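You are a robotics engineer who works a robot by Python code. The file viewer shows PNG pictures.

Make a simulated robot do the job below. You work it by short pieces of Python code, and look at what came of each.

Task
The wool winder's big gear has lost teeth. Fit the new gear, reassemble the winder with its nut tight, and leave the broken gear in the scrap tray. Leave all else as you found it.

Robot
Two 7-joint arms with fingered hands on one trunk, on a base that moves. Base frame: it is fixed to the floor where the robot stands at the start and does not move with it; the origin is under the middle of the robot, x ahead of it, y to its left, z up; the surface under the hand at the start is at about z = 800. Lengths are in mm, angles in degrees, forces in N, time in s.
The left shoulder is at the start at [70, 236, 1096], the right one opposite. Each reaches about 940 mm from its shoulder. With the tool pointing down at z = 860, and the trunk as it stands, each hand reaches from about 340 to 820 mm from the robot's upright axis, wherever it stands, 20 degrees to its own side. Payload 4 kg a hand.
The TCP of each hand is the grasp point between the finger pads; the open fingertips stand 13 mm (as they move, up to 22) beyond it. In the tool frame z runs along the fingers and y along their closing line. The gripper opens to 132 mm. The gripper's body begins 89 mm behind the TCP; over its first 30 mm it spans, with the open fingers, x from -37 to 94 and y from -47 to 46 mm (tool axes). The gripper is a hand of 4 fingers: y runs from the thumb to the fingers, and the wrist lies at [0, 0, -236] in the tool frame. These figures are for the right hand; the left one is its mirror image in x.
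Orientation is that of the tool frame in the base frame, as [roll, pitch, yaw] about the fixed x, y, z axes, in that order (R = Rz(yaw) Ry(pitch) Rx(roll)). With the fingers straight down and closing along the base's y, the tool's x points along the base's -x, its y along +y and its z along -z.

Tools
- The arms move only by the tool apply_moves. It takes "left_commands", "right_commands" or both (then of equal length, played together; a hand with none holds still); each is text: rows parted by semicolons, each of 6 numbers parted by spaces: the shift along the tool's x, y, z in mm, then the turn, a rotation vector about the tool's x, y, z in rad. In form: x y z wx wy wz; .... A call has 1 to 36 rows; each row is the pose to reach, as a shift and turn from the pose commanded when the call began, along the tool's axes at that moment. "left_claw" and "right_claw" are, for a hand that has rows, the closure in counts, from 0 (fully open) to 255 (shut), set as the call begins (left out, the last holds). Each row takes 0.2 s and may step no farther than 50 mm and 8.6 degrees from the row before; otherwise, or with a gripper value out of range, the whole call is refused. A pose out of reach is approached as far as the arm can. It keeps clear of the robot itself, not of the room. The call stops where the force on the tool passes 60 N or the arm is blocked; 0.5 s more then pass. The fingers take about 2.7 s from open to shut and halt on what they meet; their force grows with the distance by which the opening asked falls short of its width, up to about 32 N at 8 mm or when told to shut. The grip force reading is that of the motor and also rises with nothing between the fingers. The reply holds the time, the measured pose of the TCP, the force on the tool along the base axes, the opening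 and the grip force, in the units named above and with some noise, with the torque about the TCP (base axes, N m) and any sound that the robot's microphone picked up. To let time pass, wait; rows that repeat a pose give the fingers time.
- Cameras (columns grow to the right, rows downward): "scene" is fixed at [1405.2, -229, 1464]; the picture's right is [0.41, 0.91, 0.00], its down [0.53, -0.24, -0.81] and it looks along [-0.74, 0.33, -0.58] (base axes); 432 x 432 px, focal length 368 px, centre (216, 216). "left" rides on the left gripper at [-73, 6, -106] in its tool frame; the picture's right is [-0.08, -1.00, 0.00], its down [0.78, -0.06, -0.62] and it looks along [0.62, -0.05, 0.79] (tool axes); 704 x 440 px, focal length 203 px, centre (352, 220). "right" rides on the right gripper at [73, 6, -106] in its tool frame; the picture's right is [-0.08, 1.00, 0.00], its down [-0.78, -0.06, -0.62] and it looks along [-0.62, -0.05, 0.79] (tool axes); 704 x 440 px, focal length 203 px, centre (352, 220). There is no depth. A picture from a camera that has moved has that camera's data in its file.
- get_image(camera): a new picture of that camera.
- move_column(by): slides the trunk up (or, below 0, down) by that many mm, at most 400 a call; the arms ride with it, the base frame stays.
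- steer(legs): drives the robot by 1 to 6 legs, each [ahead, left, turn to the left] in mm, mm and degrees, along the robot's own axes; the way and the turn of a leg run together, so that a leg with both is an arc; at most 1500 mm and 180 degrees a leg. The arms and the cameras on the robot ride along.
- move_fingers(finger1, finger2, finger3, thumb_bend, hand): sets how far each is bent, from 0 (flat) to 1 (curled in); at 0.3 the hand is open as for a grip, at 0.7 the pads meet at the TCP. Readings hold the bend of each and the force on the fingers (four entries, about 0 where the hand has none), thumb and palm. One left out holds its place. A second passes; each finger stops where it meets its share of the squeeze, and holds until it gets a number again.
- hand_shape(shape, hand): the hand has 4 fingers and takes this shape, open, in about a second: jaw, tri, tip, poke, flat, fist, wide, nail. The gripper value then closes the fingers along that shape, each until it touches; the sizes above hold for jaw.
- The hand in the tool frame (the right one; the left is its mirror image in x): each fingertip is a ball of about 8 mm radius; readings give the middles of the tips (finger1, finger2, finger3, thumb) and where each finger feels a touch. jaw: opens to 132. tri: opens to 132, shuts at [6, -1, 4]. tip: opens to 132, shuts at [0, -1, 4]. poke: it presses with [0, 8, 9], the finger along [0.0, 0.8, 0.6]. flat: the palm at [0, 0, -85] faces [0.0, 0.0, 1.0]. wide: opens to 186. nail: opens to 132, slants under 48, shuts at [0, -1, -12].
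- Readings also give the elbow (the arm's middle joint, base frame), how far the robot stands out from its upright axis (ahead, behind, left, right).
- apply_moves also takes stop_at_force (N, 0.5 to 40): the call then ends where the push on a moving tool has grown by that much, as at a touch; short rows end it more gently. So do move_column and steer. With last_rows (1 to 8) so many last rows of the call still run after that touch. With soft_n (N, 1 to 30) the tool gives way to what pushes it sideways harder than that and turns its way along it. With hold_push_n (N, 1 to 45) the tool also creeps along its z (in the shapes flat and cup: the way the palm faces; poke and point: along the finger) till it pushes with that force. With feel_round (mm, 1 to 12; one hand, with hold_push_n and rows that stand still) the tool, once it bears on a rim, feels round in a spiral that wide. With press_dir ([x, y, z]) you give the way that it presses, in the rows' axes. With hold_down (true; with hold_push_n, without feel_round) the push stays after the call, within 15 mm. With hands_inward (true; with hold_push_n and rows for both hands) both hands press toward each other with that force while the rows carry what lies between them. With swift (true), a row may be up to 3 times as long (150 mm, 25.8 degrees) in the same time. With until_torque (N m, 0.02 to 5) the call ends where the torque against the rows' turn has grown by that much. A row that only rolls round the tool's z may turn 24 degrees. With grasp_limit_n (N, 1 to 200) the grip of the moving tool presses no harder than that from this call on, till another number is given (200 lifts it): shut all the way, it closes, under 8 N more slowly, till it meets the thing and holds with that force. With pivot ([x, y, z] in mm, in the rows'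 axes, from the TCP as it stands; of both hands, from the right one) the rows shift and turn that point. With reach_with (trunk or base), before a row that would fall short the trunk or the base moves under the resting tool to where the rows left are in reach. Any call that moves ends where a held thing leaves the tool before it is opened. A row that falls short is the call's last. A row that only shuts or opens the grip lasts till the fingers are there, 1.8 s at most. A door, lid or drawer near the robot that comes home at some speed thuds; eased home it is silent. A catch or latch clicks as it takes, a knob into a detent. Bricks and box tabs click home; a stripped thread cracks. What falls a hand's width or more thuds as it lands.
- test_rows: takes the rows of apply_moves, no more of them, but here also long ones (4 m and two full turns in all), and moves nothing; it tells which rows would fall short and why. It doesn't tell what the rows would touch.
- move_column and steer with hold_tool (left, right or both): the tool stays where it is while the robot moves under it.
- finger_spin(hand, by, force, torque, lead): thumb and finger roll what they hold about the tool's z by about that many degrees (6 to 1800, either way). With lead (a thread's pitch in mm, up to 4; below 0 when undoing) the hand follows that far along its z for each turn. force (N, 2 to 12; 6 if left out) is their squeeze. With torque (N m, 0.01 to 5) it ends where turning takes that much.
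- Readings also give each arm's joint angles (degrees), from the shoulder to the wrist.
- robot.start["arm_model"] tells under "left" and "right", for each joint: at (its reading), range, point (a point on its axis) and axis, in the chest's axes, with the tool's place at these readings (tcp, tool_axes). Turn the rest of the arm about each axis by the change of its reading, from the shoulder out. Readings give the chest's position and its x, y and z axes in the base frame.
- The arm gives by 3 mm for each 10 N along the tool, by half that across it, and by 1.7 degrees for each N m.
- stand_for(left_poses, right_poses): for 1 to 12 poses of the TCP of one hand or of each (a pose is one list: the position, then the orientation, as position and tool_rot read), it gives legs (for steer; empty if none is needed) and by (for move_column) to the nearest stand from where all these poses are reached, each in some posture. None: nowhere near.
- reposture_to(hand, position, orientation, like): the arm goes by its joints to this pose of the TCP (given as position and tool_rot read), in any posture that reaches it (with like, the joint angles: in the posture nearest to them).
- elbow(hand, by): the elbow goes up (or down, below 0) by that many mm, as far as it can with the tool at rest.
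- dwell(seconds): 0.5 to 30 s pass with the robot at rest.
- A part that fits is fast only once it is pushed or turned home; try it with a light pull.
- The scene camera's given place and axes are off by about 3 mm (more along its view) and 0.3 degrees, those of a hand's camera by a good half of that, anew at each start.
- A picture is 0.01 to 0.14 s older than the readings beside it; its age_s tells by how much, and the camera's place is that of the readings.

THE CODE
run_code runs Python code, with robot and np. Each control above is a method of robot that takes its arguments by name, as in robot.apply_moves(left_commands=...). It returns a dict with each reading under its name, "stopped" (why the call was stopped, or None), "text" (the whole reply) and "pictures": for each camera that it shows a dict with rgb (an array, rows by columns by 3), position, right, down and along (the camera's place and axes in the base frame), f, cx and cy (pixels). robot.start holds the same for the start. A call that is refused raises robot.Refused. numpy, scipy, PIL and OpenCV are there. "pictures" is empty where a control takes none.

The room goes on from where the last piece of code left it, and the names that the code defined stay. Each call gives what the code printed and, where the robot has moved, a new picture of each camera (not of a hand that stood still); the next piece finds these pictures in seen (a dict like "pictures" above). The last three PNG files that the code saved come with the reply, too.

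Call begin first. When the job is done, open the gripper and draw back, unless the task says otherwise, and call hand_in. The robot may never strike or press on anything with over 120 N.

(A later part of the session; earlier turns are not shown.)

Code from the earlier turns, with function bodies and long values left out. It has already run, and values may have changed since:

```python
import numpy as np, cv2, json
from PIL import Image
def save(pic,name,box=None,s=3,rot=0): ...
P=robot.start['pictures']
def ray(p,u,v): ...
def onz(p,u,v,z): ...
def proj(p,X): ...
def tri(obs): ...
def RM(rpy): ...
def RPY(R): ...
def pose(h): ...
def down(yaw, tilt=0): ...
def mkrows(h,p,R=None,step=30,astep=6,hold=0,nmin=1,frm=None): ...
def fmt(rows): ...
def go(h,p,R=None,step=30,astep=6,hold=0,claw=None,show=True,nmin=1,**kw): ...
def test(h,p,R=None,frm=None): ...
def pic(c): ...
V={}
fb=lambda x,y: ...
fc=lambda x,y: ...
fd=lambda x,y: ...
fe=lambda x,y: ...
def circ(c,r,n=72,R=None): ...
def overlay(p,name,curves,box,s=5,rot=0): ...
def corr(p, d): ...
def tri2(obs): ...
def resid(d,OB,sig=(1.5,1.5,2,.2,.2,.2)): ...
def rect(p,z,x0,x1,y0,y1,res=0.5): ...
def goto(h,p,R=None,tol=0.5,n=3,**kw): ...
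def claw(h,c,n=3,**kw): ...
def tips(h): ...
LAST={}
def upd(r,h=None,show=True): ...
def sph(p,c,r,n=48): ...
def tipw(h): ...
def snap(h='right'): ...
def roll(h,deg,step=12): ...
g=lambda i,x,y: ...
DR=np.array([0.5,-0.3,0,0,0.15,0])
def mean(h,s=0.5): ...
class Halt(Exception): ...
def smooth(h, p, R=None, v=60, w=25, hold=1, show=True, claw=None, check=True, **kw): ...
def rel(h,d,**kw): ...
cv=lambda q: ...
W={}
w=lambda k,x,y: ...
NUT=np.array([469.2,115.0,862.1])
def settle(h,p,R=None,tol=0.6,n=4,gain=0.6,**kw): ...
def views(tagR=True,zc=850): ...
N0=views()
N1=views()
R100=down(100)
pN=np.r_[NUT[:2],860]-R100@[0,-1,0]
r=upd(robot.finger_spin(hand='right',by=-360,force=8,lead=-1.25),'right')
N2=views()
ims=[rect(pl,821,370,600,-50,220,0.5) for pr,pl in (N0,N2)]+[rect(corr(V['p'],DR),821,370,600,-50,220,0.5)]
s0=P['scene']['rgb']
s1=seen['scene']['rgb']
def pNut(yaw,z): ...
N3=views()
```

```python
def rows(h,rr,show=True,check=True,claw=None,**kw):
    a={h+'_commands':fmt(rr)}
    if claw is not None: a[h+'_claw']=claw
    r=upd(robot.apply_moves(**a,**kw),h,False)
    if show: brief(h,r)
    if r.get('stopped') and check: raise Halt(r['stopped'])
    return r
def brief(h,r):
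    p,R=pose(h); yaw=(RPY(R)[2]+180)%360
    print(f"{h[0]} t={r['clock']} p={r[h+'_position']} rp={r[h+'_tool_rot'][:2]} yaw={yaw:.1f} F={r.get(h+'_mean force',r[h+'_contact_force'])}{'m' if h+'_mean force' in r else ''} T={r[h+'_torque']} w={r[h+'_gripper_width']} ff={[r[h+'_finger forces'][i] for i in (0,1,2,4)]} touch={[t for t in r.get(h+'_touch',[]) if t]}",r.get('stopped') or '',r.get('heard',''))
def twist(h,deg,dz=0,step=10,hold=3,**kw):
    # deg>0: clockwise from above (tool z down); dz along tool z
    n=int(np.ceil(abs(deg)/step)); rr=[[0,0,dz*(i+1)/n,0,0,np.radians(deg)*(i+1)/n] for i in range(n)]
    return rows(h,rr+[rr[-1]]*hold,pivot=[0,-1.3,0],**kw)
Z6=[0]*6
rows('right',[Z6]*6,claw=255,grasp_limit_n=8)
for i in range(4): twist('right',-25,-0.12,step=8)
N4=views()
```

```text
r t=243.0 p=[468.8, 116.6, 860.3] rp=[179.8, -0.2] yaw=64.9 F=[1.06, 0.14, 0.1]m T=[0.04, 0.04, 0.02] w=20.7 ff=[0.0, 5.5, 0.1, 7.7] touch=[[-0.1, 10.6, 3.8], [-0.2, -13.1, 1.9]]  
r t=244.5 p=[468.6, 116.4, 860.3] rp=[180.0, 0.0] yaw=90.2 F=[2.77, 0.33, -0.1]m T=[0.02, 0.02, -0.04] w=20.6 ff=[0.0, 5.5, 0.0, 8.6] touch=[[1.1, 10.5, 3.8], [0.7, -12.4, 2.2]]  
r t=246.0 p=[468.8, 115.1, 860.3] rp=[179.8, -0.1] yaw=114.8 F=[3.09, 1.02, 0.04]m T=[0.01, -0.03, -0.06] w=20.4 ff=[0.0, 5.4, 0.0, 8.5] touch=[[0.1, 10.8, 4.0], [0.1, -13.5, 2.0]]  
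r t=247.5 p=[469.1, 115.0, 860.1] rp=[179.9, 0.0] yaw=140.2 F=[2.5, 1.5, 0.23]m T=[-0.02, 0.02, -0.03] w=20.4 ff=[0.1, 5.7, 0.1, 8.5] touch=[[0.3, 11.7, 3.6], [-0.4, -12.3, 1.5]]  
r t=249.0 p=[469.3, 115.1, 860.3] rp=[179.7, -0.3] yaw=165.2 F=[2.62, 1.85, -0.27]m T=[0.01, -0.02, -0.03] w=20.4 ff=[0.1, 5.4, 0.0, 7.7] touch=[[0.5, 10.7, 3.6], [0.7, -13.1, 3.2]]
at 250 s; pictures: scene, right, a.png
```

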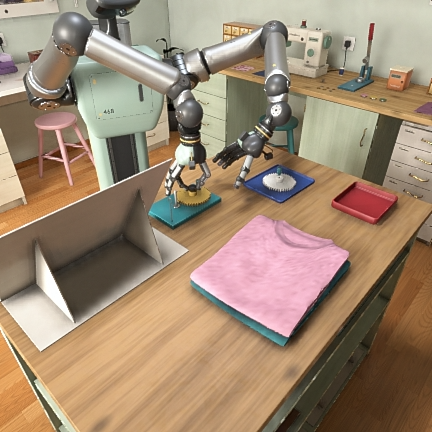

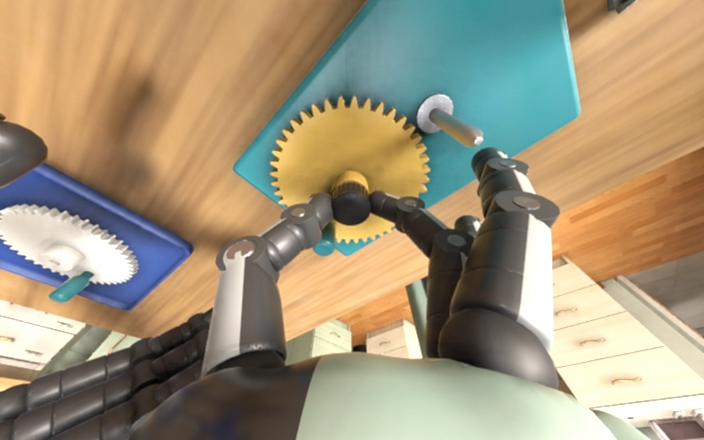

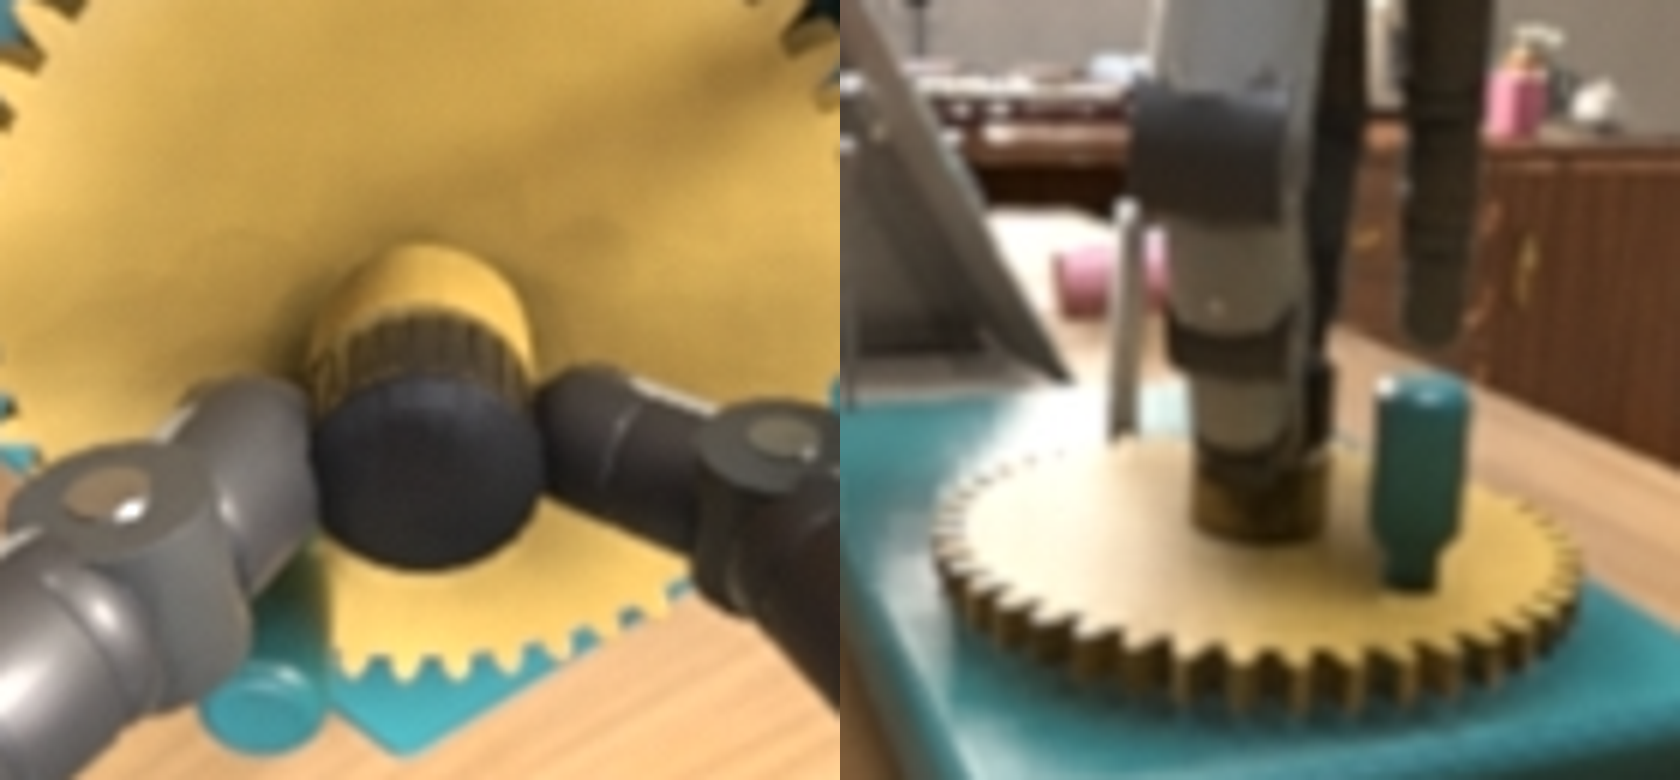

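```python
def zrows(h,dz,step=1,hold=2,**kw):
    n=int(np.ceil(abs(dz)/step)); rr=[[0,0,dz*(i+1)/n,0,0,0] for i in range(n)]
    return rows(h,rr+[rr[-1]]*hold,**kw)
zrows('right',-1,hold=3); zrows('right',-1,hold=3)
zrows('right',2,hold=3)
rows('right',[Z6]*4,claw=190)
twist('right',100,0,step=12)
rows('right',[[0,0,0,0,0,0]]*2)
N5=views()
```

```text
r t=250.9 p=[470.1, 115.4, 860.2] rp=[179.7, -0.2] yaw=165.2 F=[0.89, 2.17, -2.2]m T=[-0.05, 0.02, -0.05] w=20.3 ff=[0.0, 5.1, 0.0, 8.0] touch=[[1.1, 10.8, 4.1], [-0.7, -12.4, 2.4]]  
r t=251.8 p=[470.2, 115.4, 860.6] rp=[179.6, 0.0] yaw=165.3 F=[0.94, 2.76, -3.62]m T=[-0.02, 0.01, -0.01] w=20.3 ff=[0.0, 5.1, 0.0, 8.8] touch=[[0.3, 10.4, 4.0], [-0.6, -13.8, 2.1]]  
r t=252.9 p=[470.3, 115.5, 860.0] rp=[179.6, -0.1] yaw=165.3 F=[0.98, 2.87, -0.1]m T=[-0.04, 0.02, -0.01] w=20.4 ff=[0.0, 5.5, 0.1, 8.9] touch=[[0.7, 11.4, 3.8], [-0.2, -12.6, 1.8]]  
r t=255.0 p=[469.9, 114.4, 860.4] rp=[179.6, -0.2] yaw=165.2 F=[0.04, 0.63, -0.15]m T=[-0.01, 0.01, -0.03] w=35.5 ff=[0.0, 0.1, 0.1, 0.1] touch=[]  
r t=257.6 p=[468.7, 115.8, 860.4] rp=[-180.0, -0.3] yaw=64.9 F=[0.17, -0.12, -0.11]m T=[-0.03, 0.01, 0.02] w=35.5 ff=[0.0, 0.1, 0.0, 0.1] touch=[]  
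r t=258.1 p=[468.4, 116.3, 860.5] rp=[-180.0, -0.3] yaw=64.9 F=[-0.04, 0.13, -0.08]m T=[-0.01, 0.0, -0.02] w=35.5 ff=[0.0, 0.0, 0.1, 0.1] touch=[]
at 259 s; pictures: scene, right, a.png
```

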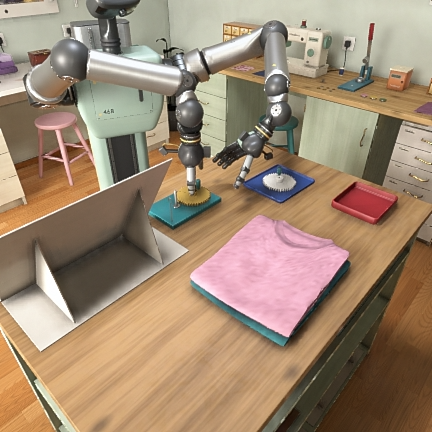

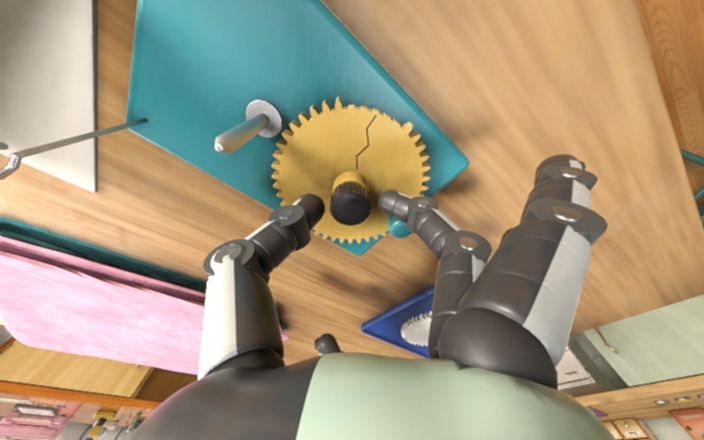

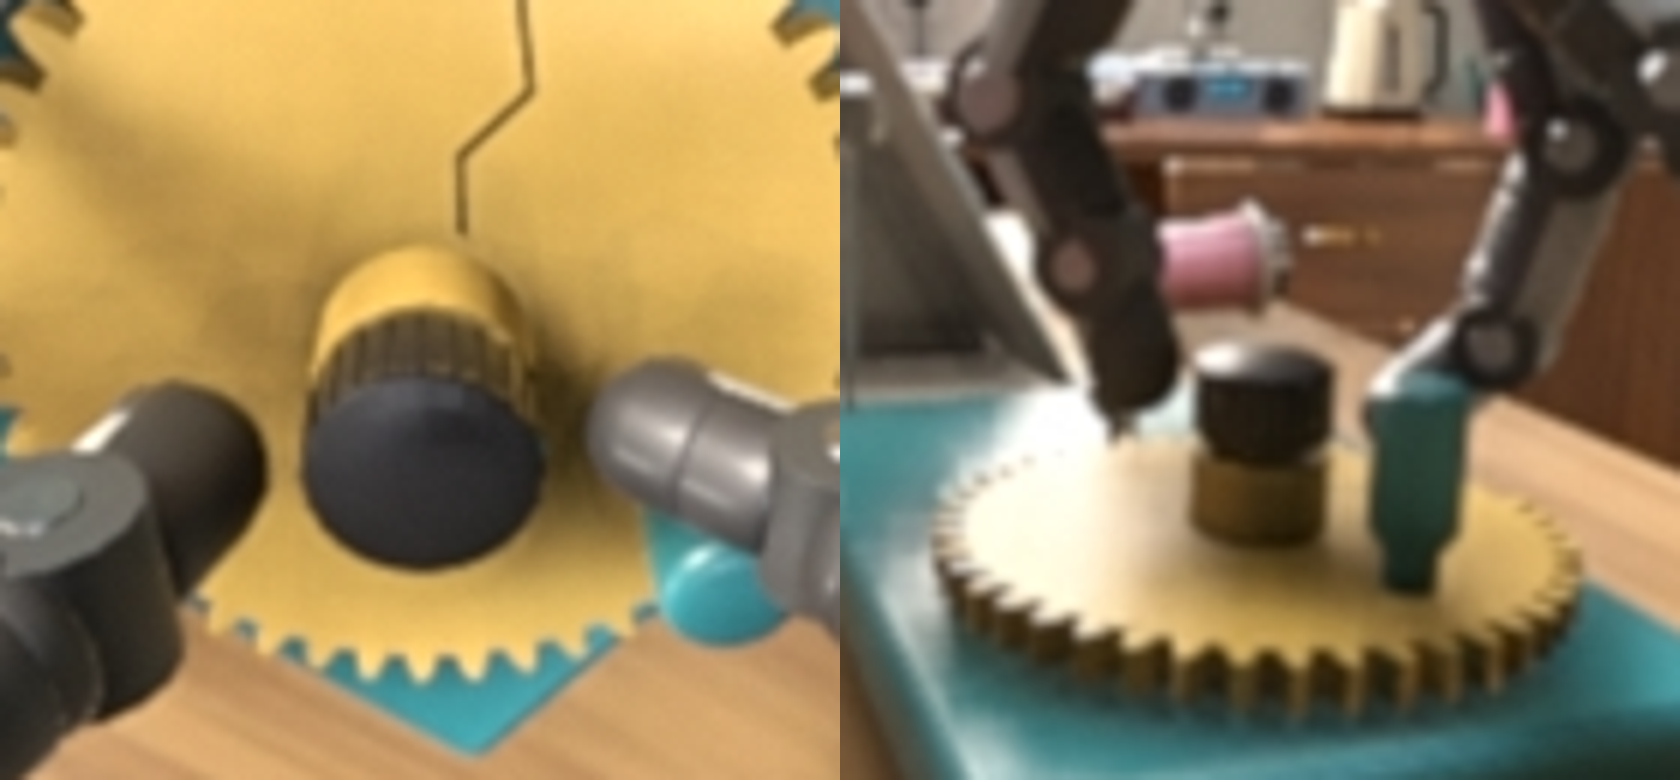

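```python
def nutshift(ref,pl,box=(334,192,356,215)):
    a=cv2.cvtColor(ref['rgb'],cv2.COLOR_RGB2GRAY).astype('f4'); b=cv2.cvtColor(pl['rgb'],cv2.COLOR_RGB2GRAY).astype('f4')
    col=lambda im:im[180:225,341:350].mean(1)
    return col(b)
LOG=[]; total=[100]
def undo_stroke(A=96):
    rows('right',[Z6]*6,claw=255,grasp_limit_n=8,show=False)
    r=twist('right',-A,-0.35,step=8); total[0]+=A
    f0=r['right_mean force'][2]; z0=r['right_position'][2]
    r=zrows('right',-2,hold=3)
    f1=r['right_mean force'][2]
    if f1>-1.5: print('FREE?',f0,f1); return True
    zrows('right',2,hold=1,show=False)
    rows('right',[Z6]*4,claw=190,show=False)
    twist('right',A,0,step=12,hold=2,show=False)
    LOG.append((total[0],snap('left'),snap('right')))
    return False
for i in range(5):
    if undo_stroke(): break
ims=[np.array(Image.fromarray(p['rgb']).crop((325,175,365,220)).resize((280,315),Image.BICUBIC).rotate(180)) for p in [N3[1]]+[l[1] for l in LOG]]
Image.fromarray(np.hstack(ims)).save('b.png')
N6=views()
```

```text
r t=264.8 p=[469.6, 114.2, 860.8] rp=[180.0, 0.0] yaw=161.1 F=[-0.04, 1.2, 0.01]m T=[0.0, -0.05, -0.04] w=21.4 ff=[0.1, 5.4, 0.0, 7.2] touch=[[0.6, 10.9, 3.0], [-1.2, -13.9, 0.8]]  
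r t=265.9 p=[468.9, 115.3, 861.0] rp=[179.9, 0.0] yaw=161.0 F=[1.29, 1.75, -3.28]m T=[-0.05, 0.04, -0.04] w=20.4 ff=[0.1, 5.3, 0.1, 7.7] touch=[[0.3, 10.3, 3.4], [-0.8, -13.3, 1.2]]  
r t=277.9 p=[469.0, 114.8, 861.3] rp=[179.9, 0.0] yaw=160.8 F=[1.24, 0.75, -0.24]m T=[-0.01, -0.01, -0.04] w=19.3 ff=[0.0, 5.9, 0.2, 7.7] touch=[[0.3, 10.5, 4.2], [0.0, -13.3, 1.4]]  
r t=279.0 p=[470.0, 114.7, 861.8] rp=[179.9, 0.1] yaw=160.8 F=[0.63, 2.1, -4.5]m T=[-0.03, -0.01, 0.01] w=19.1 ff=[0.0, 5.5, 0.1, 7.8] touch=[[-0.5, 10.6, 3.0], [0.5, -12.9, 1.4]]  
r t=290.9 p=[469.2, 115.0, 862.1] rp=[-179.9, 0.1] yaw=161.0 F=[0.8, 2.71, 0.01]m T=[-0.01, 0.06, 0.0] w=18.0 ff=[0.0, 7.1, 0.1, 9.5] touch=[[-1.4, 11.2, 5.1], [1.2, -13.3, 3.0]]  
r t=292.0 p=[468.9, 115.0, 862.6] rp=[180.0, 0.0] yaw=160.9 F=[1.83, 2.27, -3.59]m T=[0.0, 0.03, -0.04] w=18.2 ff=[0.0, 6.6, 0.0, 10.1] touch=[[-0.9, 11.5, 4.4], [0.4, -13.4, 3.4]]  
r t=303.3 p=[469.7, 113.9, 860.9] rp=[179.7, -0.2] yaw=160.9 F=[1.22, 1.09, 0.14]m T=[-0.01, 0.02, -0.01] w=20.5 ff=[0.0, 6.5, 0.0, 8.2] touch=[[-0.8, 9.6, 5.4], [0.9, -14.6, 2.6]]  
r t=304.4 p=[468.6, 115.4, 862.1] rp=[179.6, -0.1] yaw=160.9 F=[2.27, 0.84, -3.95]m T=[-0.04, -0.02, -0.04] w=19.7 ff=[0.0, 6.2, 0.1, 7.1] touch=[[-0.5, 9.6, 5.4], [0.0, -14.5, 2.4]]  
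r t=315.8 p=[468.6, 114.9, 862.1] rp=[179.8, 0.0] yaw=160.8 F=[1.72, 1.6, 0.24]m T=[0.0, -0.01, -0.01] w=20.3 ff=[0.1, 6.2, 0.0, 8.4] touch=[[-1.6, 10.8, 5.3], [0.3, -15.0, 2.6]]  
r t=316.9 p=[469.8, 114.0, 863.2] rp=[179.8, 0.0] yaw=160.8 F=[0.92, 1.41, -4.42]m T=[0.0, -0.02, 0.03] w=20.2 ff=[0.0, 5.8, 0.0, 8.0] touch=[[-1.5, 10.0, 4.4], [0.2, -14.6, 2.3]]
at 324 s; pictures: scene, b.png, a.png
```

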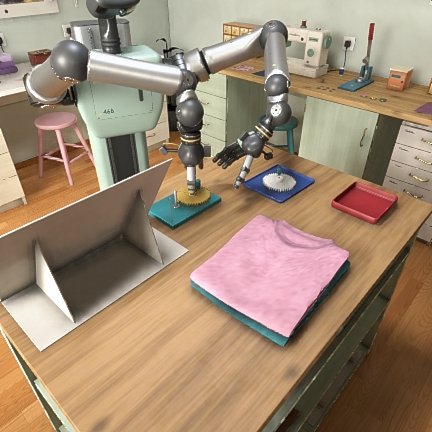

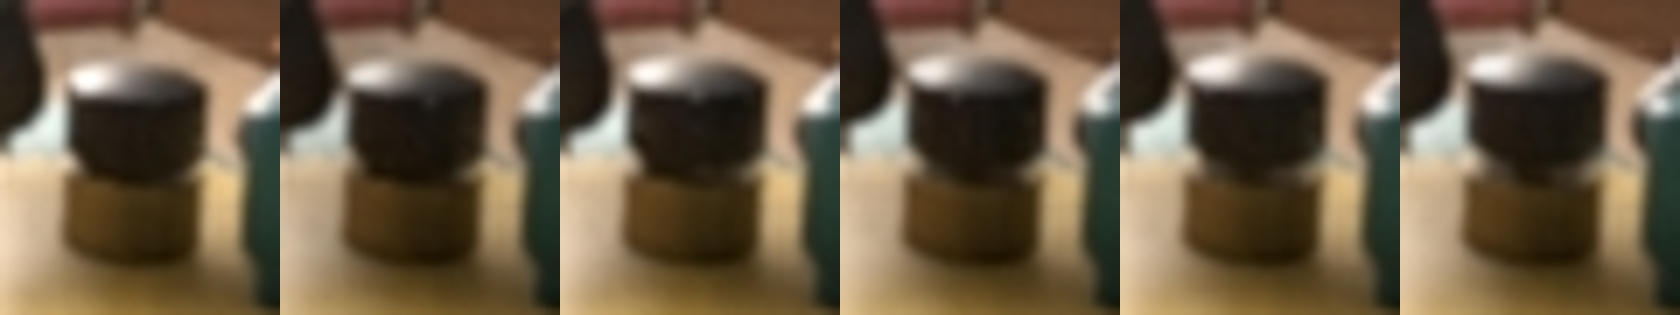

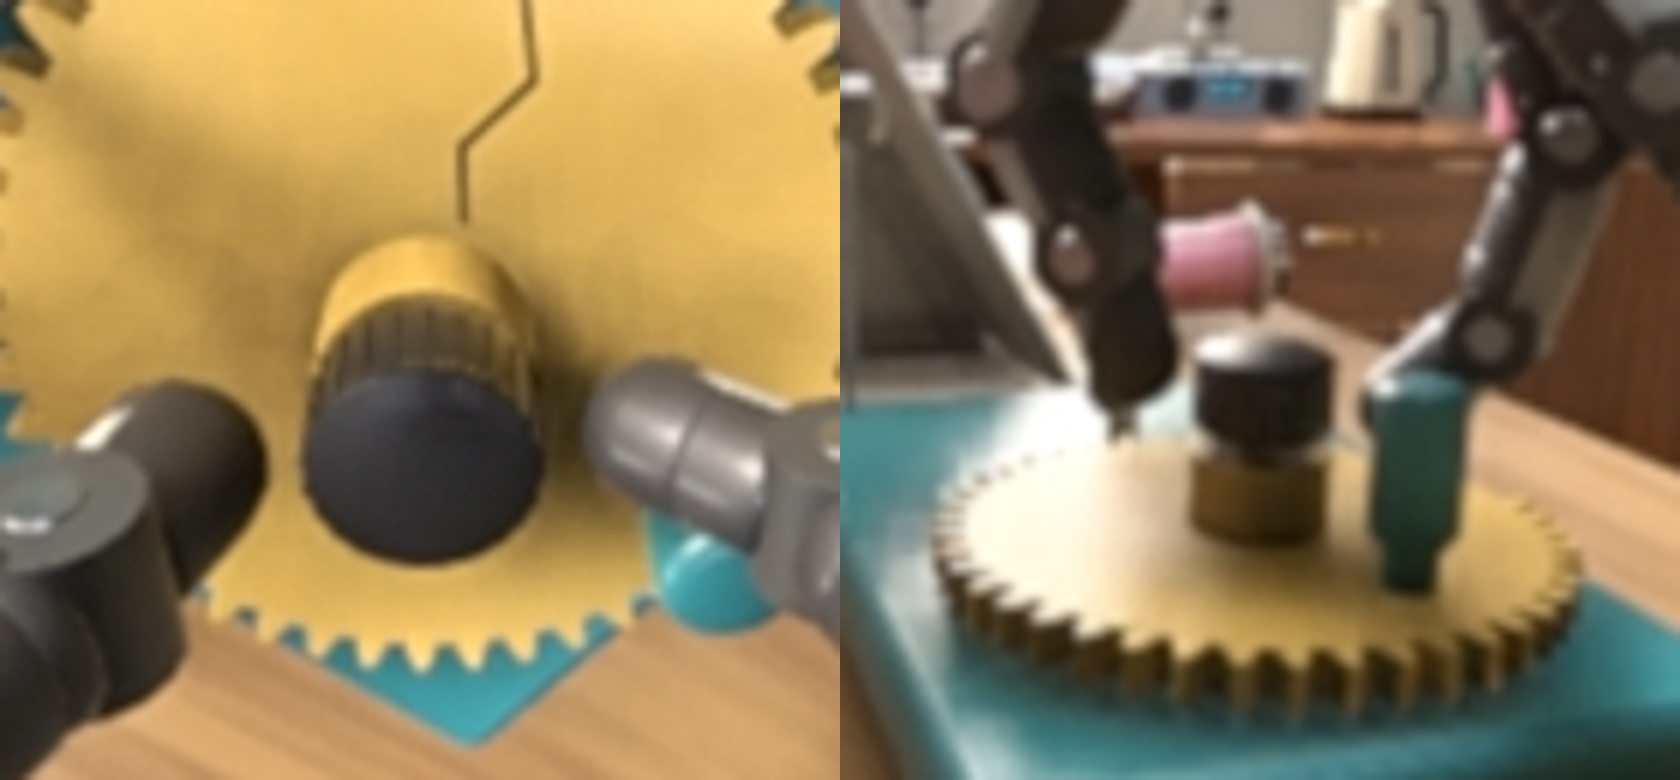

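```python
free=False
for i in range(7):
    if undo_stroke(): free=True; break
print(free,total)
ims=[np.array(Image.fromarray(p['rgb']).crop((325,175,365,220)).resize((240,270),Image.BICUBIC).rotate(180)) for p in [l[1] for l in LOG[-7:]]]
Image.fromarray(np.hstack(ims)).save('b.png')
N7=views()
```

```text
r t=329.2 p=[467.8, 114.3, 862.7] rp=[179.9, 0.0] yaw=161.3 F=[0.22, 2.68, 0.2]m T=[0.03, 0.01, 0.0] w=20.8 ff=[0.0, 5.4, 0.0, 8.2] touch=[[-1.4, 11.8, 4.1], [1.4, -14.3, 1.9]]  
r t=330.3 p=[468.4, 114.0, 862.3] rp=[179.8, 0.0] yaw=161.1 F=[-1.18, 2.0, -3.42]m T=[-0.03, 0.02, -0.01] w=20.5 ff=[0.1, 5.7, 0.0, 6.9] touch=[[-0.6, 10.7, 4.3], [1.9, -13.2, 2.5]]  
r t=342.1 p=[469.2, 114.8, 861.6] rp=[180.0, -0.1] yaw=161.1 F=[0.18, 3.12, 0.05]m T=[0.02, 0.01, -0.02] w=20.1 ff=[0.0, 5.5, 0.1, 8.5] touch=[[-1.1, 9.8, 5.4], [1.4, -14.5, 2.4]]  
r t=343.2 p=[467.7, 114.4, 862.4] rp=[179.9, -0.1] yaw=161.1 F=[1.21, 2.91, -3.57]m T=[0.0, 0.01, -0.03] w=19.8 ff=[0.0, 5.3, 0.0, 8.7] touch=[[-0.8, 9.3, 4.1], [1.4, -14.2, 3.0]]  
r t=354.4 p=[469.3, 115.5, 861.9] rp=[179.7, -0.1] yaw=161.2 F=[0.06, 2.94, -0.16]m T=[-0.02, -0.02, -0.02] w=19.9 ff=[0.0, 5.4, 0.0, 8.5] touch=[[-1.4, 10.9, 5.8], [0.8, -12.8, 2.4]]  
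r t=355.5 p=[469.1, 114.8, 862.3] rp=[179.7, 0.0] yaw=161.2 F=[0.35, 3.42, -3.96]m T=[-0.04, -0.01, -0.02] w=19.9 ff=[0.0, 5.0, 0.0, 8.8] touch=[[-0.7, 11.2, 4.1], [1.0, -14.1, 3.1]]  
r t=366.5 p=[467.9, 113.9, 863.1] rp=[179.9, 0.1] yaw=161.3 F=[-0.13, 1.9, 0.22]m T=[0.01, 0.05, -0.03] w=21.0 ff=[0.0, 5.5, 0.0, 8.3] touch=[[-1.2, 10.2, 3.9], [0.5, -13.7, 2.1]]  
r t=367.6 p=[469.6, 114.2, 864.4] rp=[180.0, 0.1] yaw=161.1 F=[1.77, 1.95, -3.45]m T=[0.01, -0.02, -0.02] w=20.9 ff=[0.1, 6.0, 0.0, 7.8] touch=[[-0.7, 10.6, 4.4], [0.0, -13.7, 3.0]]  
r t=378.7 p=[469.2, 114.4, 862.6] rp=[179.8, -0.1] yaw=161.3 F=[2.22, 2.06, -0.39]m T=[0.0, -0.02, -0.04] w=19.4 ff=[0.1, 5.9, 0.1, 8.2] touch=[[-1.1, 10.4, 5.2], [1.0, -13.6, 2.8]]  
r t=379.8 p=[470.1, 113.9, 863.3] rp=[179.8, 0.0] yaw=161.3 F=[2.41, 2.15, -3.59]m T=[-0.01, -0.01, -0.04] w=19.2 ff=[0.0, 5.0, 0.0, 8.2] touch=[[-0.4, 11.5, 4.6], [1.3, -13.4, 3.5]]  
r t=391.0 p=[468.9, 114.9, 863.7] rp=[179.8, 0.1] yaw=161.1 F=[0.96, -0.05, -0.08]m T=[-0.01, -0.01, -0.02] w=18.8 ff=[0.1, 6.5, 0.0, 7.9] touch=[[-0.8, 9.5, 4.6], [0.6, -12.9, 2.8]]  
r t=392.1 p=[468.7, 115.5, 864.4] rp=[179.8, 0.1] yaw=161.0 F=[1.32, 1.66, -3.99]m T=[0.0, 0.01, -0.02] w=18.5 ff=[0.1, 5.7, 0.0, 8.0] touch=[[-0.9, 10.6, 4.1], [1.4, -13.3, 3.4]]  
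r t=403.1 p=[468.2, 114.1, 864.7] rp=[179.8, 0.2] yaw=160.7 F=[1.2, 1.31, 0.12]m T=[-0.04, 0.03, -0.01] w=21.4 ff=[0.0, 6.2, 0.0, 7.2] touch=[[-1.4, 10.6, 4.7], [-0.4, -13.5, 2.9]]  
r t=404.2 p=[468.0, 114.0, 865.1] rp=[179.8, 0.2] yaw=160.6 F=[1.92, 2.15, -2.57]m T=[0.02, 0.02, -0.01] w=21.4 ff=[0.1, 5.8, 0.0, 8.1] touch=[[-0.2, 11.1, 4.2], [0.5, -12.7, 1.7]]  
False [1252]
at 411 s; pictures: scene, b.png, a.png
```

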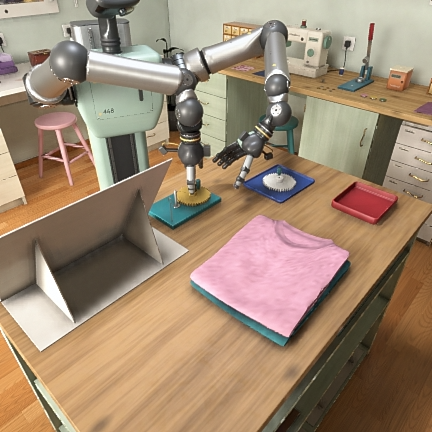

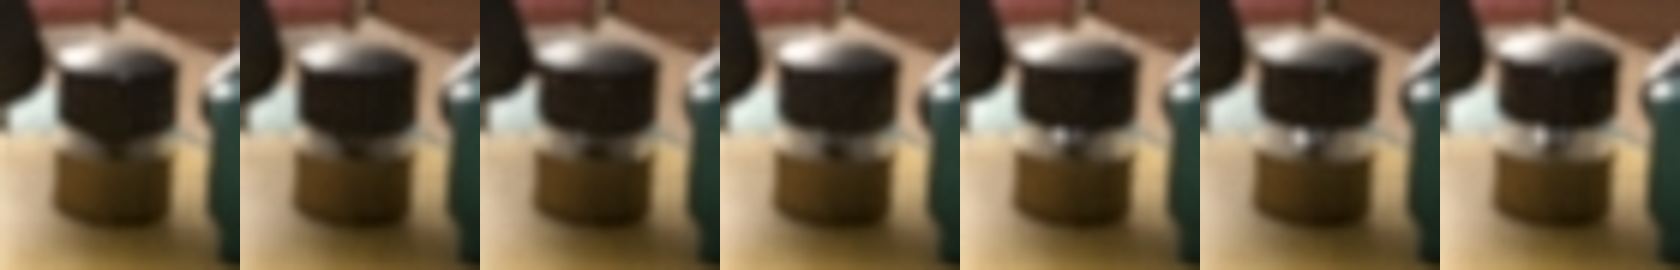

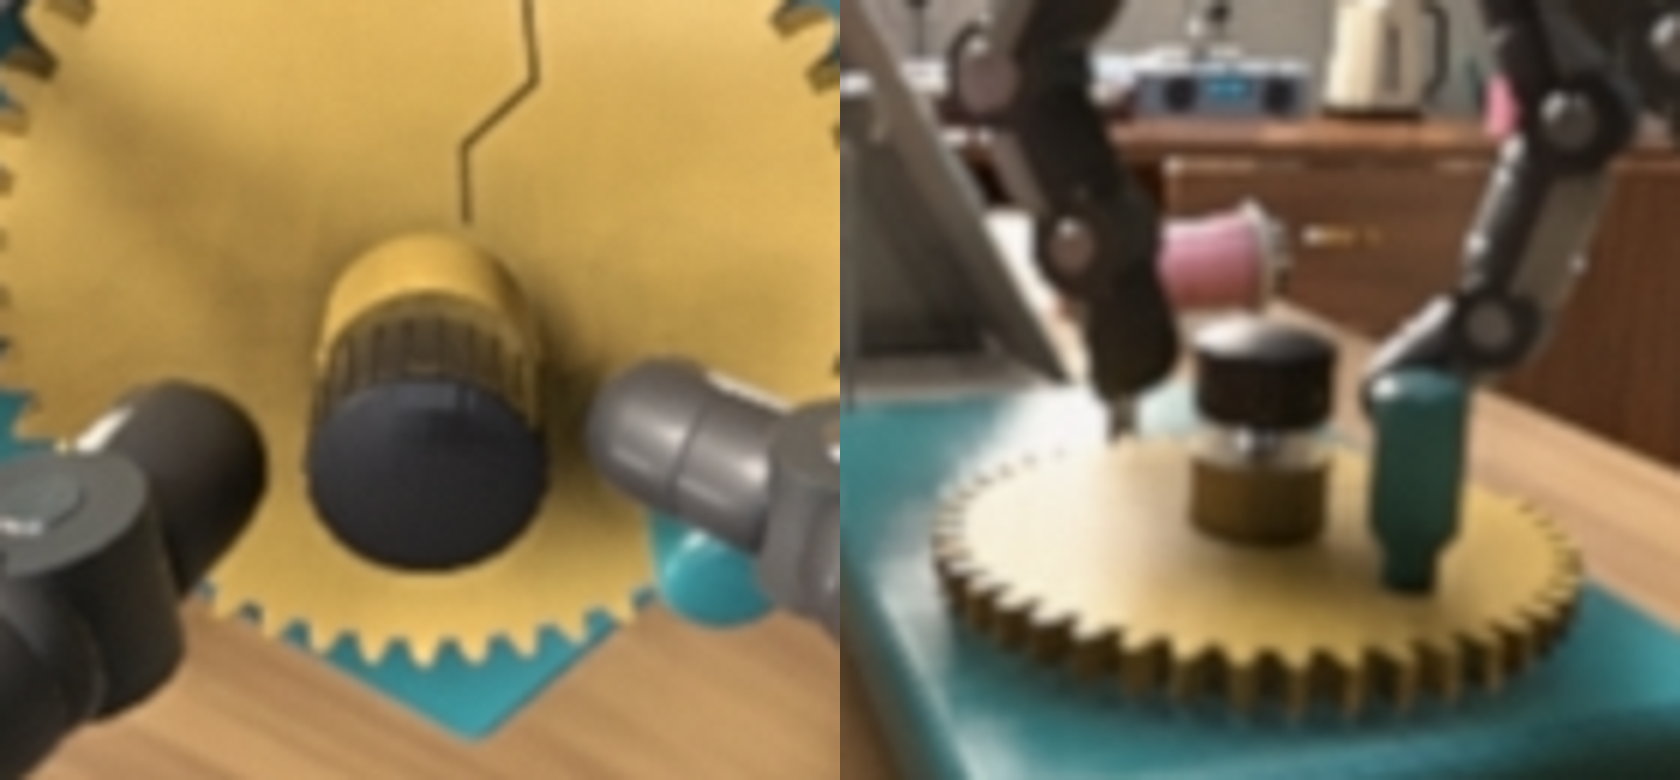

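```python
def undo_stroke(A=96):
    rows('right',[Z6]*6,claw=255,grasp_limit_n=8,show=False)
    r=twist('right',-A,-0.35,step=8); total[0]+=A
    f0=r['right_mean force'][2]; z0=r['right_position'][2]
    r=zrows('right',-2.6,hold=3)
    f1=r['right_mean force'][2]
    if f1>-2.5: print('FREE?',f0,f1); return True
    zrows('right',2.6,hold=1,show=False)
    rows('right',[Z6]*4,claw=190,show=False)
    twist('right',A,0,step=12,hold=2,show=False)
    LOG.append((total[0],snap('left'),snap('right')))
    return False
free=False
for i in range(6):
    if undo_stroke(): free=True; break
print(free,total)
ims=[np.array(Image.fromarray(p['rgb']).crop((325,175,365,220)).resize((240,270),Image.BICUBIC).rotate(180)) for p in [l[1] for l in LOG[-7:]]]
Image.fromarray(np.hstack(ims)).save('b.png')
N8=views()
```

```text
r t=416.2 p=[469.1, 113.9, 864.5] rp=[-179.8, 0.1] yaw=161.4 F=[2.34, 2.21, -0.32]m T=[0.01, -0.03, -0.02] w=21.5 ff=[0.1, 5.3, 0.0, 8.0] touch=[[-0.8, 9.4, 3.2], [-0.1, -14.6, 1.7]]  
r t=417.5 p=[469.9, 115.1, 865.7] rp=[180.0, 0.2] yaw=161.2 F=[-0.06, 0.68, -4.0]m T=[-0.03, 0.02, -0.06] w=21.1 ff=[0.0, 5.6, 0.1, 6.4] touch=[[-1.4, 11.1, 3.4], [-0.3, -13.4, 1.7]]  
r t=429.2 p=[468.2, 114.3, 863.2] rp=[179.9, 0.0] yaw=161.0 F=[1.86, 1.36, 0.15]m T=[0.0, 0.03, 0.03] w=20.5 ff=[0.0, 6.6, 0.0, 8.5] touch=[[-1.2, 10.5, 3.6], [1.0, -12.5, 2.4]]  
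r t=430.5 p=[469.8, 115.1, 868.8] rp=[179.9, 0.0] yaw=160.9 F=[0.19, 0.31, 0.11]m T=[0.0, 0.0, -0.01] w=20.4 ff=[0.1, 7.4, 0.0, 7.5] touch=[[-1.1, 11.1, 3.0], [0.6, -12.8, 1.7]]  
FREE? 0.15 0.11
True [1444]
at 432 s; pictures: scene, right, b.png, a.png
```

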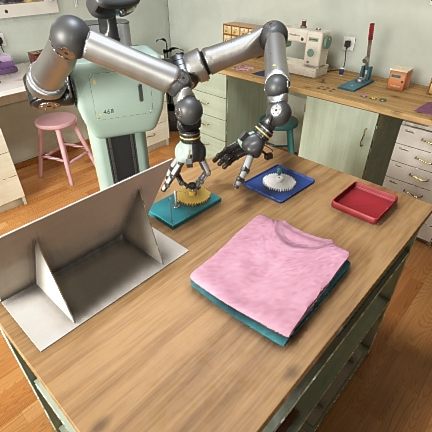

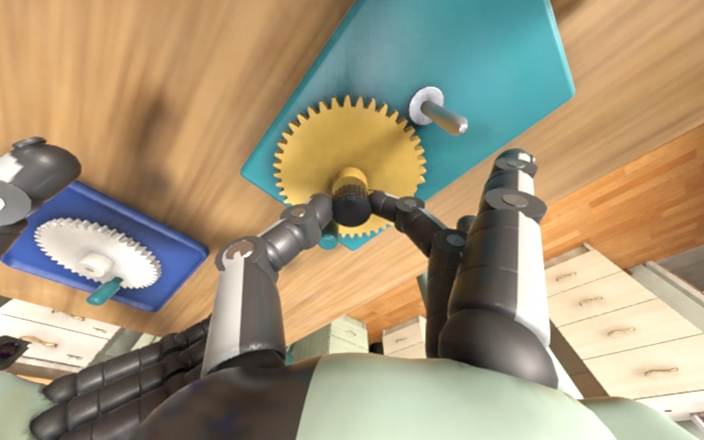

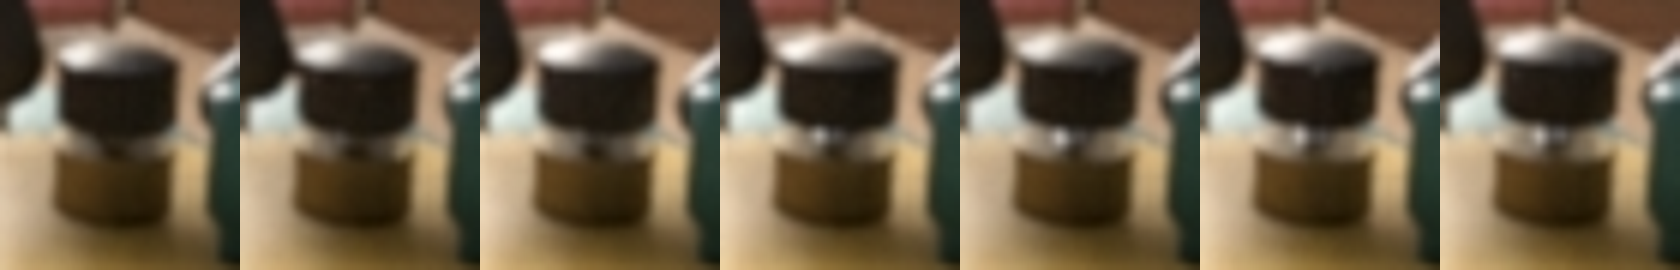

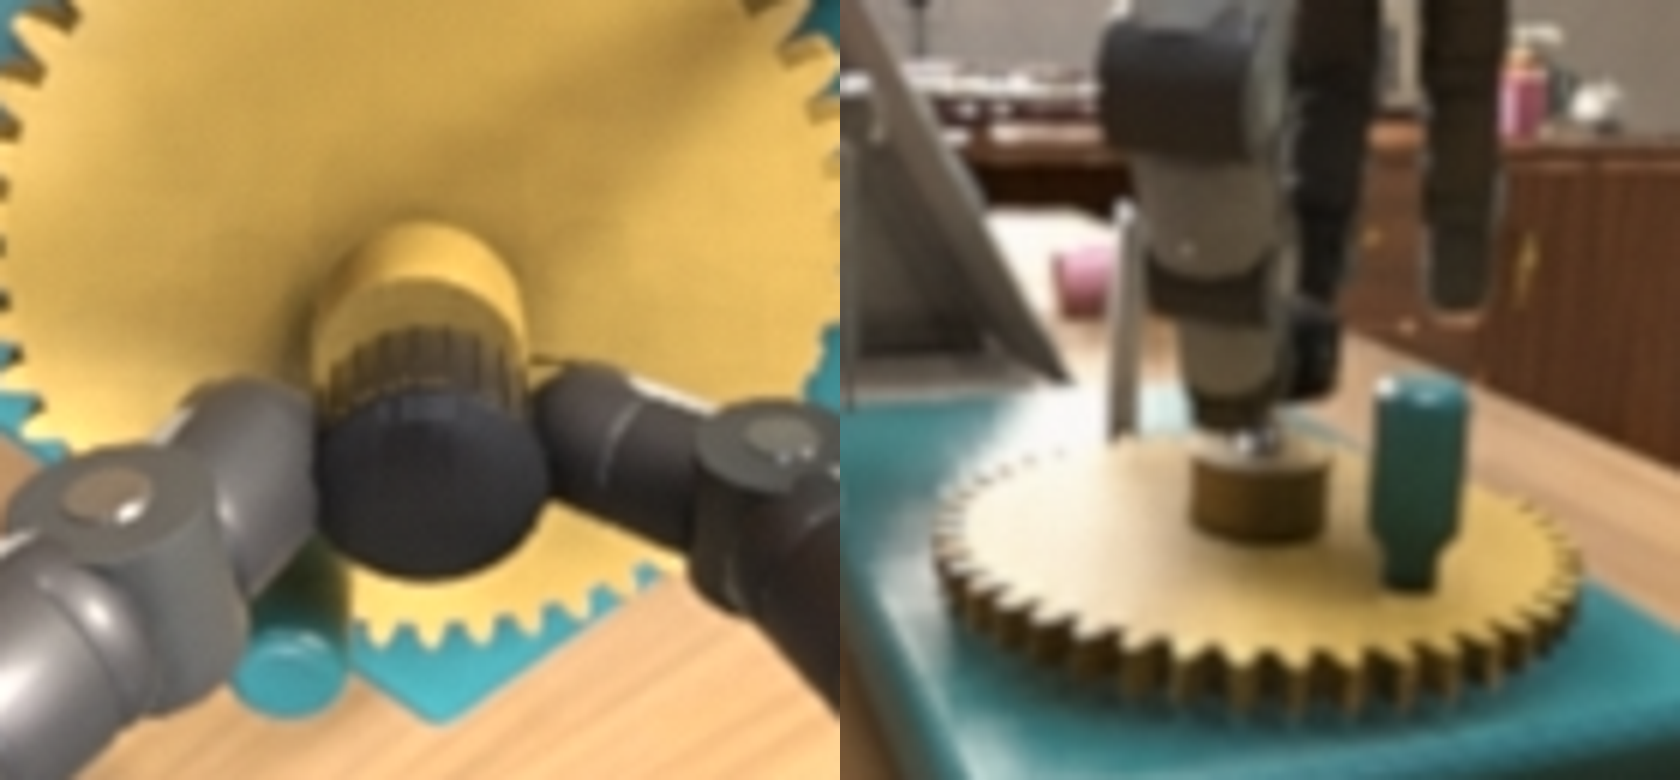

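```python
NUTFREE=pose('right'); NUTREF=N8[0]
zrows('right',-8,step=1,stop_at_force=3)
rows('right',[Z6]*3,claw=255,grasp_limit_n=10)
rel('right',[0,0,15],v=20); brief('right',LAST)
twist('right',49,step=4)
N9=views(zc=858)
```

```text
r t=433.7 p=[468.7, 115.2, 875.1] rp=[179.9, 0.0] yaw=160.9 F=[-0.27, 0.23, -0.04]m T=[-0.05, -0.02, -0.01] w=20.4 ff=[0.0, 7.3, 0.0, 7.4] touch=[[-1.2, 11.3, 4.2], [1.0, -13.3, 3.4]]  
r t=434.4 p=[468.7, 115.2, 875.1] rp=[179.9, 0.0] yaw=160.9 F=[-0.03, 0.12, -0.17]m T=[0.0, 0.0, 0.0] w=20.3 ff=[0.1, 9.0, 0.1, 9.1] touch=[[-1.3, 11.4, 4.3], [0.8, -12.2, 2.9]]  
t=436.0 right p=[468.0, 113.6, 890.9] rot=[179.9, 0.0, -19.1] F=[0.6, -0.6, 0.2] T=[0.01, -0.02, 0.0] w=20.3 g=9.6 ff=[0.0, 9.0, 0.0, 0.0, 9.1, 0.1]
  > right joints allow a turn about the tool's z of: [240.0, -70.0]
r t=436.0 p=[468.0, 113.6, 890.9] rp=[179.9, 0.0] yaw=160.9 F=[0.6, -0.6, 0.2] T=[0.01, -0.02, 0.0] w=20.3 ff=[0.0, 9.0, 0.0, 9.1] touch=[[-0.8, 11.3, 3.6], [1.6, -12.4, 2.4]]  
r t=439.3 p=[468.4, 115.1, 890.4] rp=[179.8, -0.2] yaw=112.0 F=[0.08, -0.09, -0.42]m T=[0.03, -0.02, -0.02] w=20.3 ff=[0.0, 9.1, 0.0, 9.1] touch=[[-0.7, 11.3, 4.4], [1.2, -12.4, 2.6]]
at 440 s; pictures: scene, right, a.png
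```

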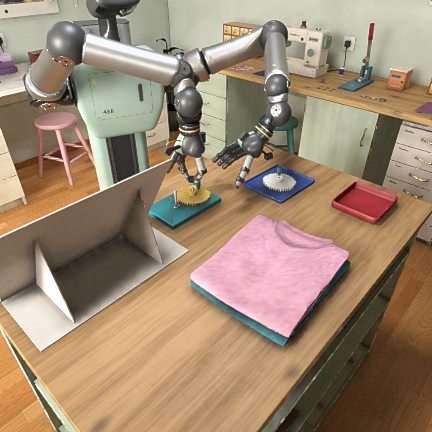

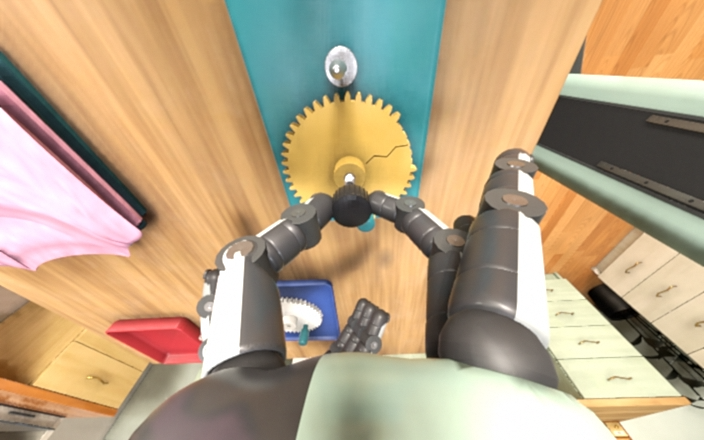

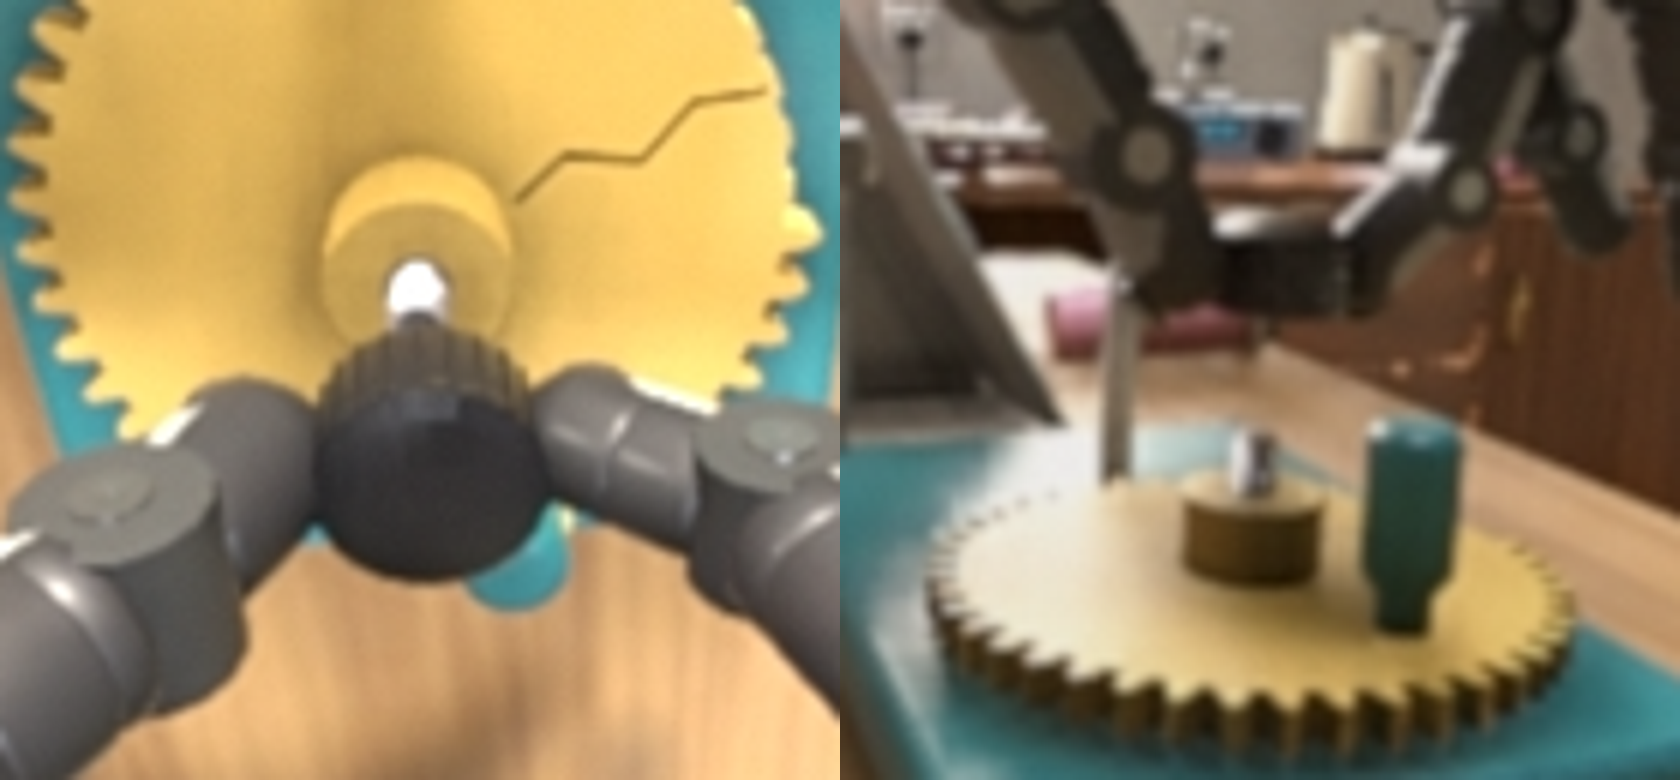

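```python
smooth('right',[440,60,905],down(105),v=40,w=10); brief('right',LAST)
smooth('right',[424,-50,885],down(75,35),v=45,w=14); brief('right',LAST); tips('right')
upd(robot.hand_shape(shape='tip',hand='left'),'left')
smooth('left',[465,190,940],down(110,-10),v=100,w=35,claw=165)
smooth('left',[469.2,115,900],down(130),v=80,w=30); tips('left')
W['e']=p=snap('left')
cvl=lambda q:[sph(q,t,8) for t in tipw('left')]+[circ([*NUT[:2],847],13),circ([*NUT[:2],833.5],57.5),circ([*NUT[:2],857],4)]
overlay(p,'a.png',cvl(p),(270,70,430,260),6)
```

```text
t=443.2 right p=[439.3, 60.4, 906.7] rot=[179.9, 0.0, -75.0] F=[0.2, 0.5, 0.3] T=[0.03, 0.01, 0.01] w=20.3 g=9.7 ff=[0.1, 9.2, 0.0, 0.1, 9.1, 0.1]
  > right joints allow a turn about the tool's z of: [180.0, -190.0]
r t=443.2 p=[439.3, 60.4, 906.7] rp=[179.9, 0.0] yaw=105.0 F=[0.2, 0.5, 0.3] T=[0.03, 0.01, 0.01] w=20.3 ff=[0.1, 9.2, 0.0, 9.1] touch=[[-1.3, 11.3, 4.7], [1.1, -11.9, 3.7]]  
t=448.7 right p=[423.7, -50.9, 882.8] rot=[-179.7, 35.2, -104.7] F=[0.5, 0.6, -0.4] T=[0.0, 0.02, 0.01] w=20.4 g=10.1 ff=[0.0, 8.8, 0.0, 0.0, 8.8, 0.0]
  > right joints allow a turn about the tool's z of: [160.0, -180.0]
r t=448.7 p=[423.7, -50.9, 882.8] rp=[-179.7, 35.2] yaw=75.3 F=[0.5, 0.6, -0.4] T=[0.0, 0.02, 0.01] w=20.4 ff=[0.0, 8.8, 0.0, 8.8] touch=[[-1.8, 10.9, 4.7], [0.0, -13.2, 3.1]]  
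right tips [[23.2, 88.6, 0.0], [-0.6, 16.3, 4.1], [-23.1, 77.3, 3.8], [0.3, -19.4, 3.1]] bend [0.16, 0.65, 0.27, 0.64] J [113.1, 52.8, -107.5, 136.0, -45.9, 4.2, 11.3] elbow [288.7, -496.3, 1178.5]
right_touch [None, [-1.8, 10.9, 4.7], None, [0.0, -13.2, 3.1]]
t=449.6 left p=[480.2, 235.7, 889.4] rot=[-179.9, -42.2, -95.1] F=[-1.1, -0.4, 0.9] T=[0.03, -0.01, -0.01] w=131.4 g=0.1 ff=[0.1, 0.0, 0.0, 0.0, 0.0, 0.1]
t=452.9 left p=[467.2, 189.3, 939.6] rot=[-179.9, -9.8, -69.9] F=[-0.3, 0.3, 0.1] T=[0.0, 0.0, 0.02] w=46.9 g=0.0 ff=[0.0, 0.1, 0.0, 0.0, 0.0, 0.0]
  > left joints allow a turn about the tool's z of: [180.0, -170.0]
t=454.8 left p=[468.1, 129.1, 905.2] rot=[179.7, -1.8, -53.1] F=[-0.2, 0.0, -0.5] T=[0.02, 0.04, 0.04] w=46.9 g=0.1 ff=[0.0, 0.1, 0.0, 0.0, 0.0, 0.1]
  > left hand out of reach, approached as far as the arm can: row 7 (row 7: joint 2, 5 at its end (1 is at the shoulder); short by 4.0 mm and 1.0 degrees)
  > left joints allow a turn about the tool's z of: [200.0, -140.0]
left tips [[-22.6, 101.4, -12.1], [0.2, 30.9, 4.5], [23.4, 103.0, -12.3], [0.6, -32.9, 3.0]] bend [0.02, 0.56, 0.01, 0.56] J [-63.3, 146.4, 79.5, 115.0, -82.9, 21.3, 28.0] elbow [346.6, 400.9, 1226.0]
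at 455 s; pictures: scene, right, left, a.png
```

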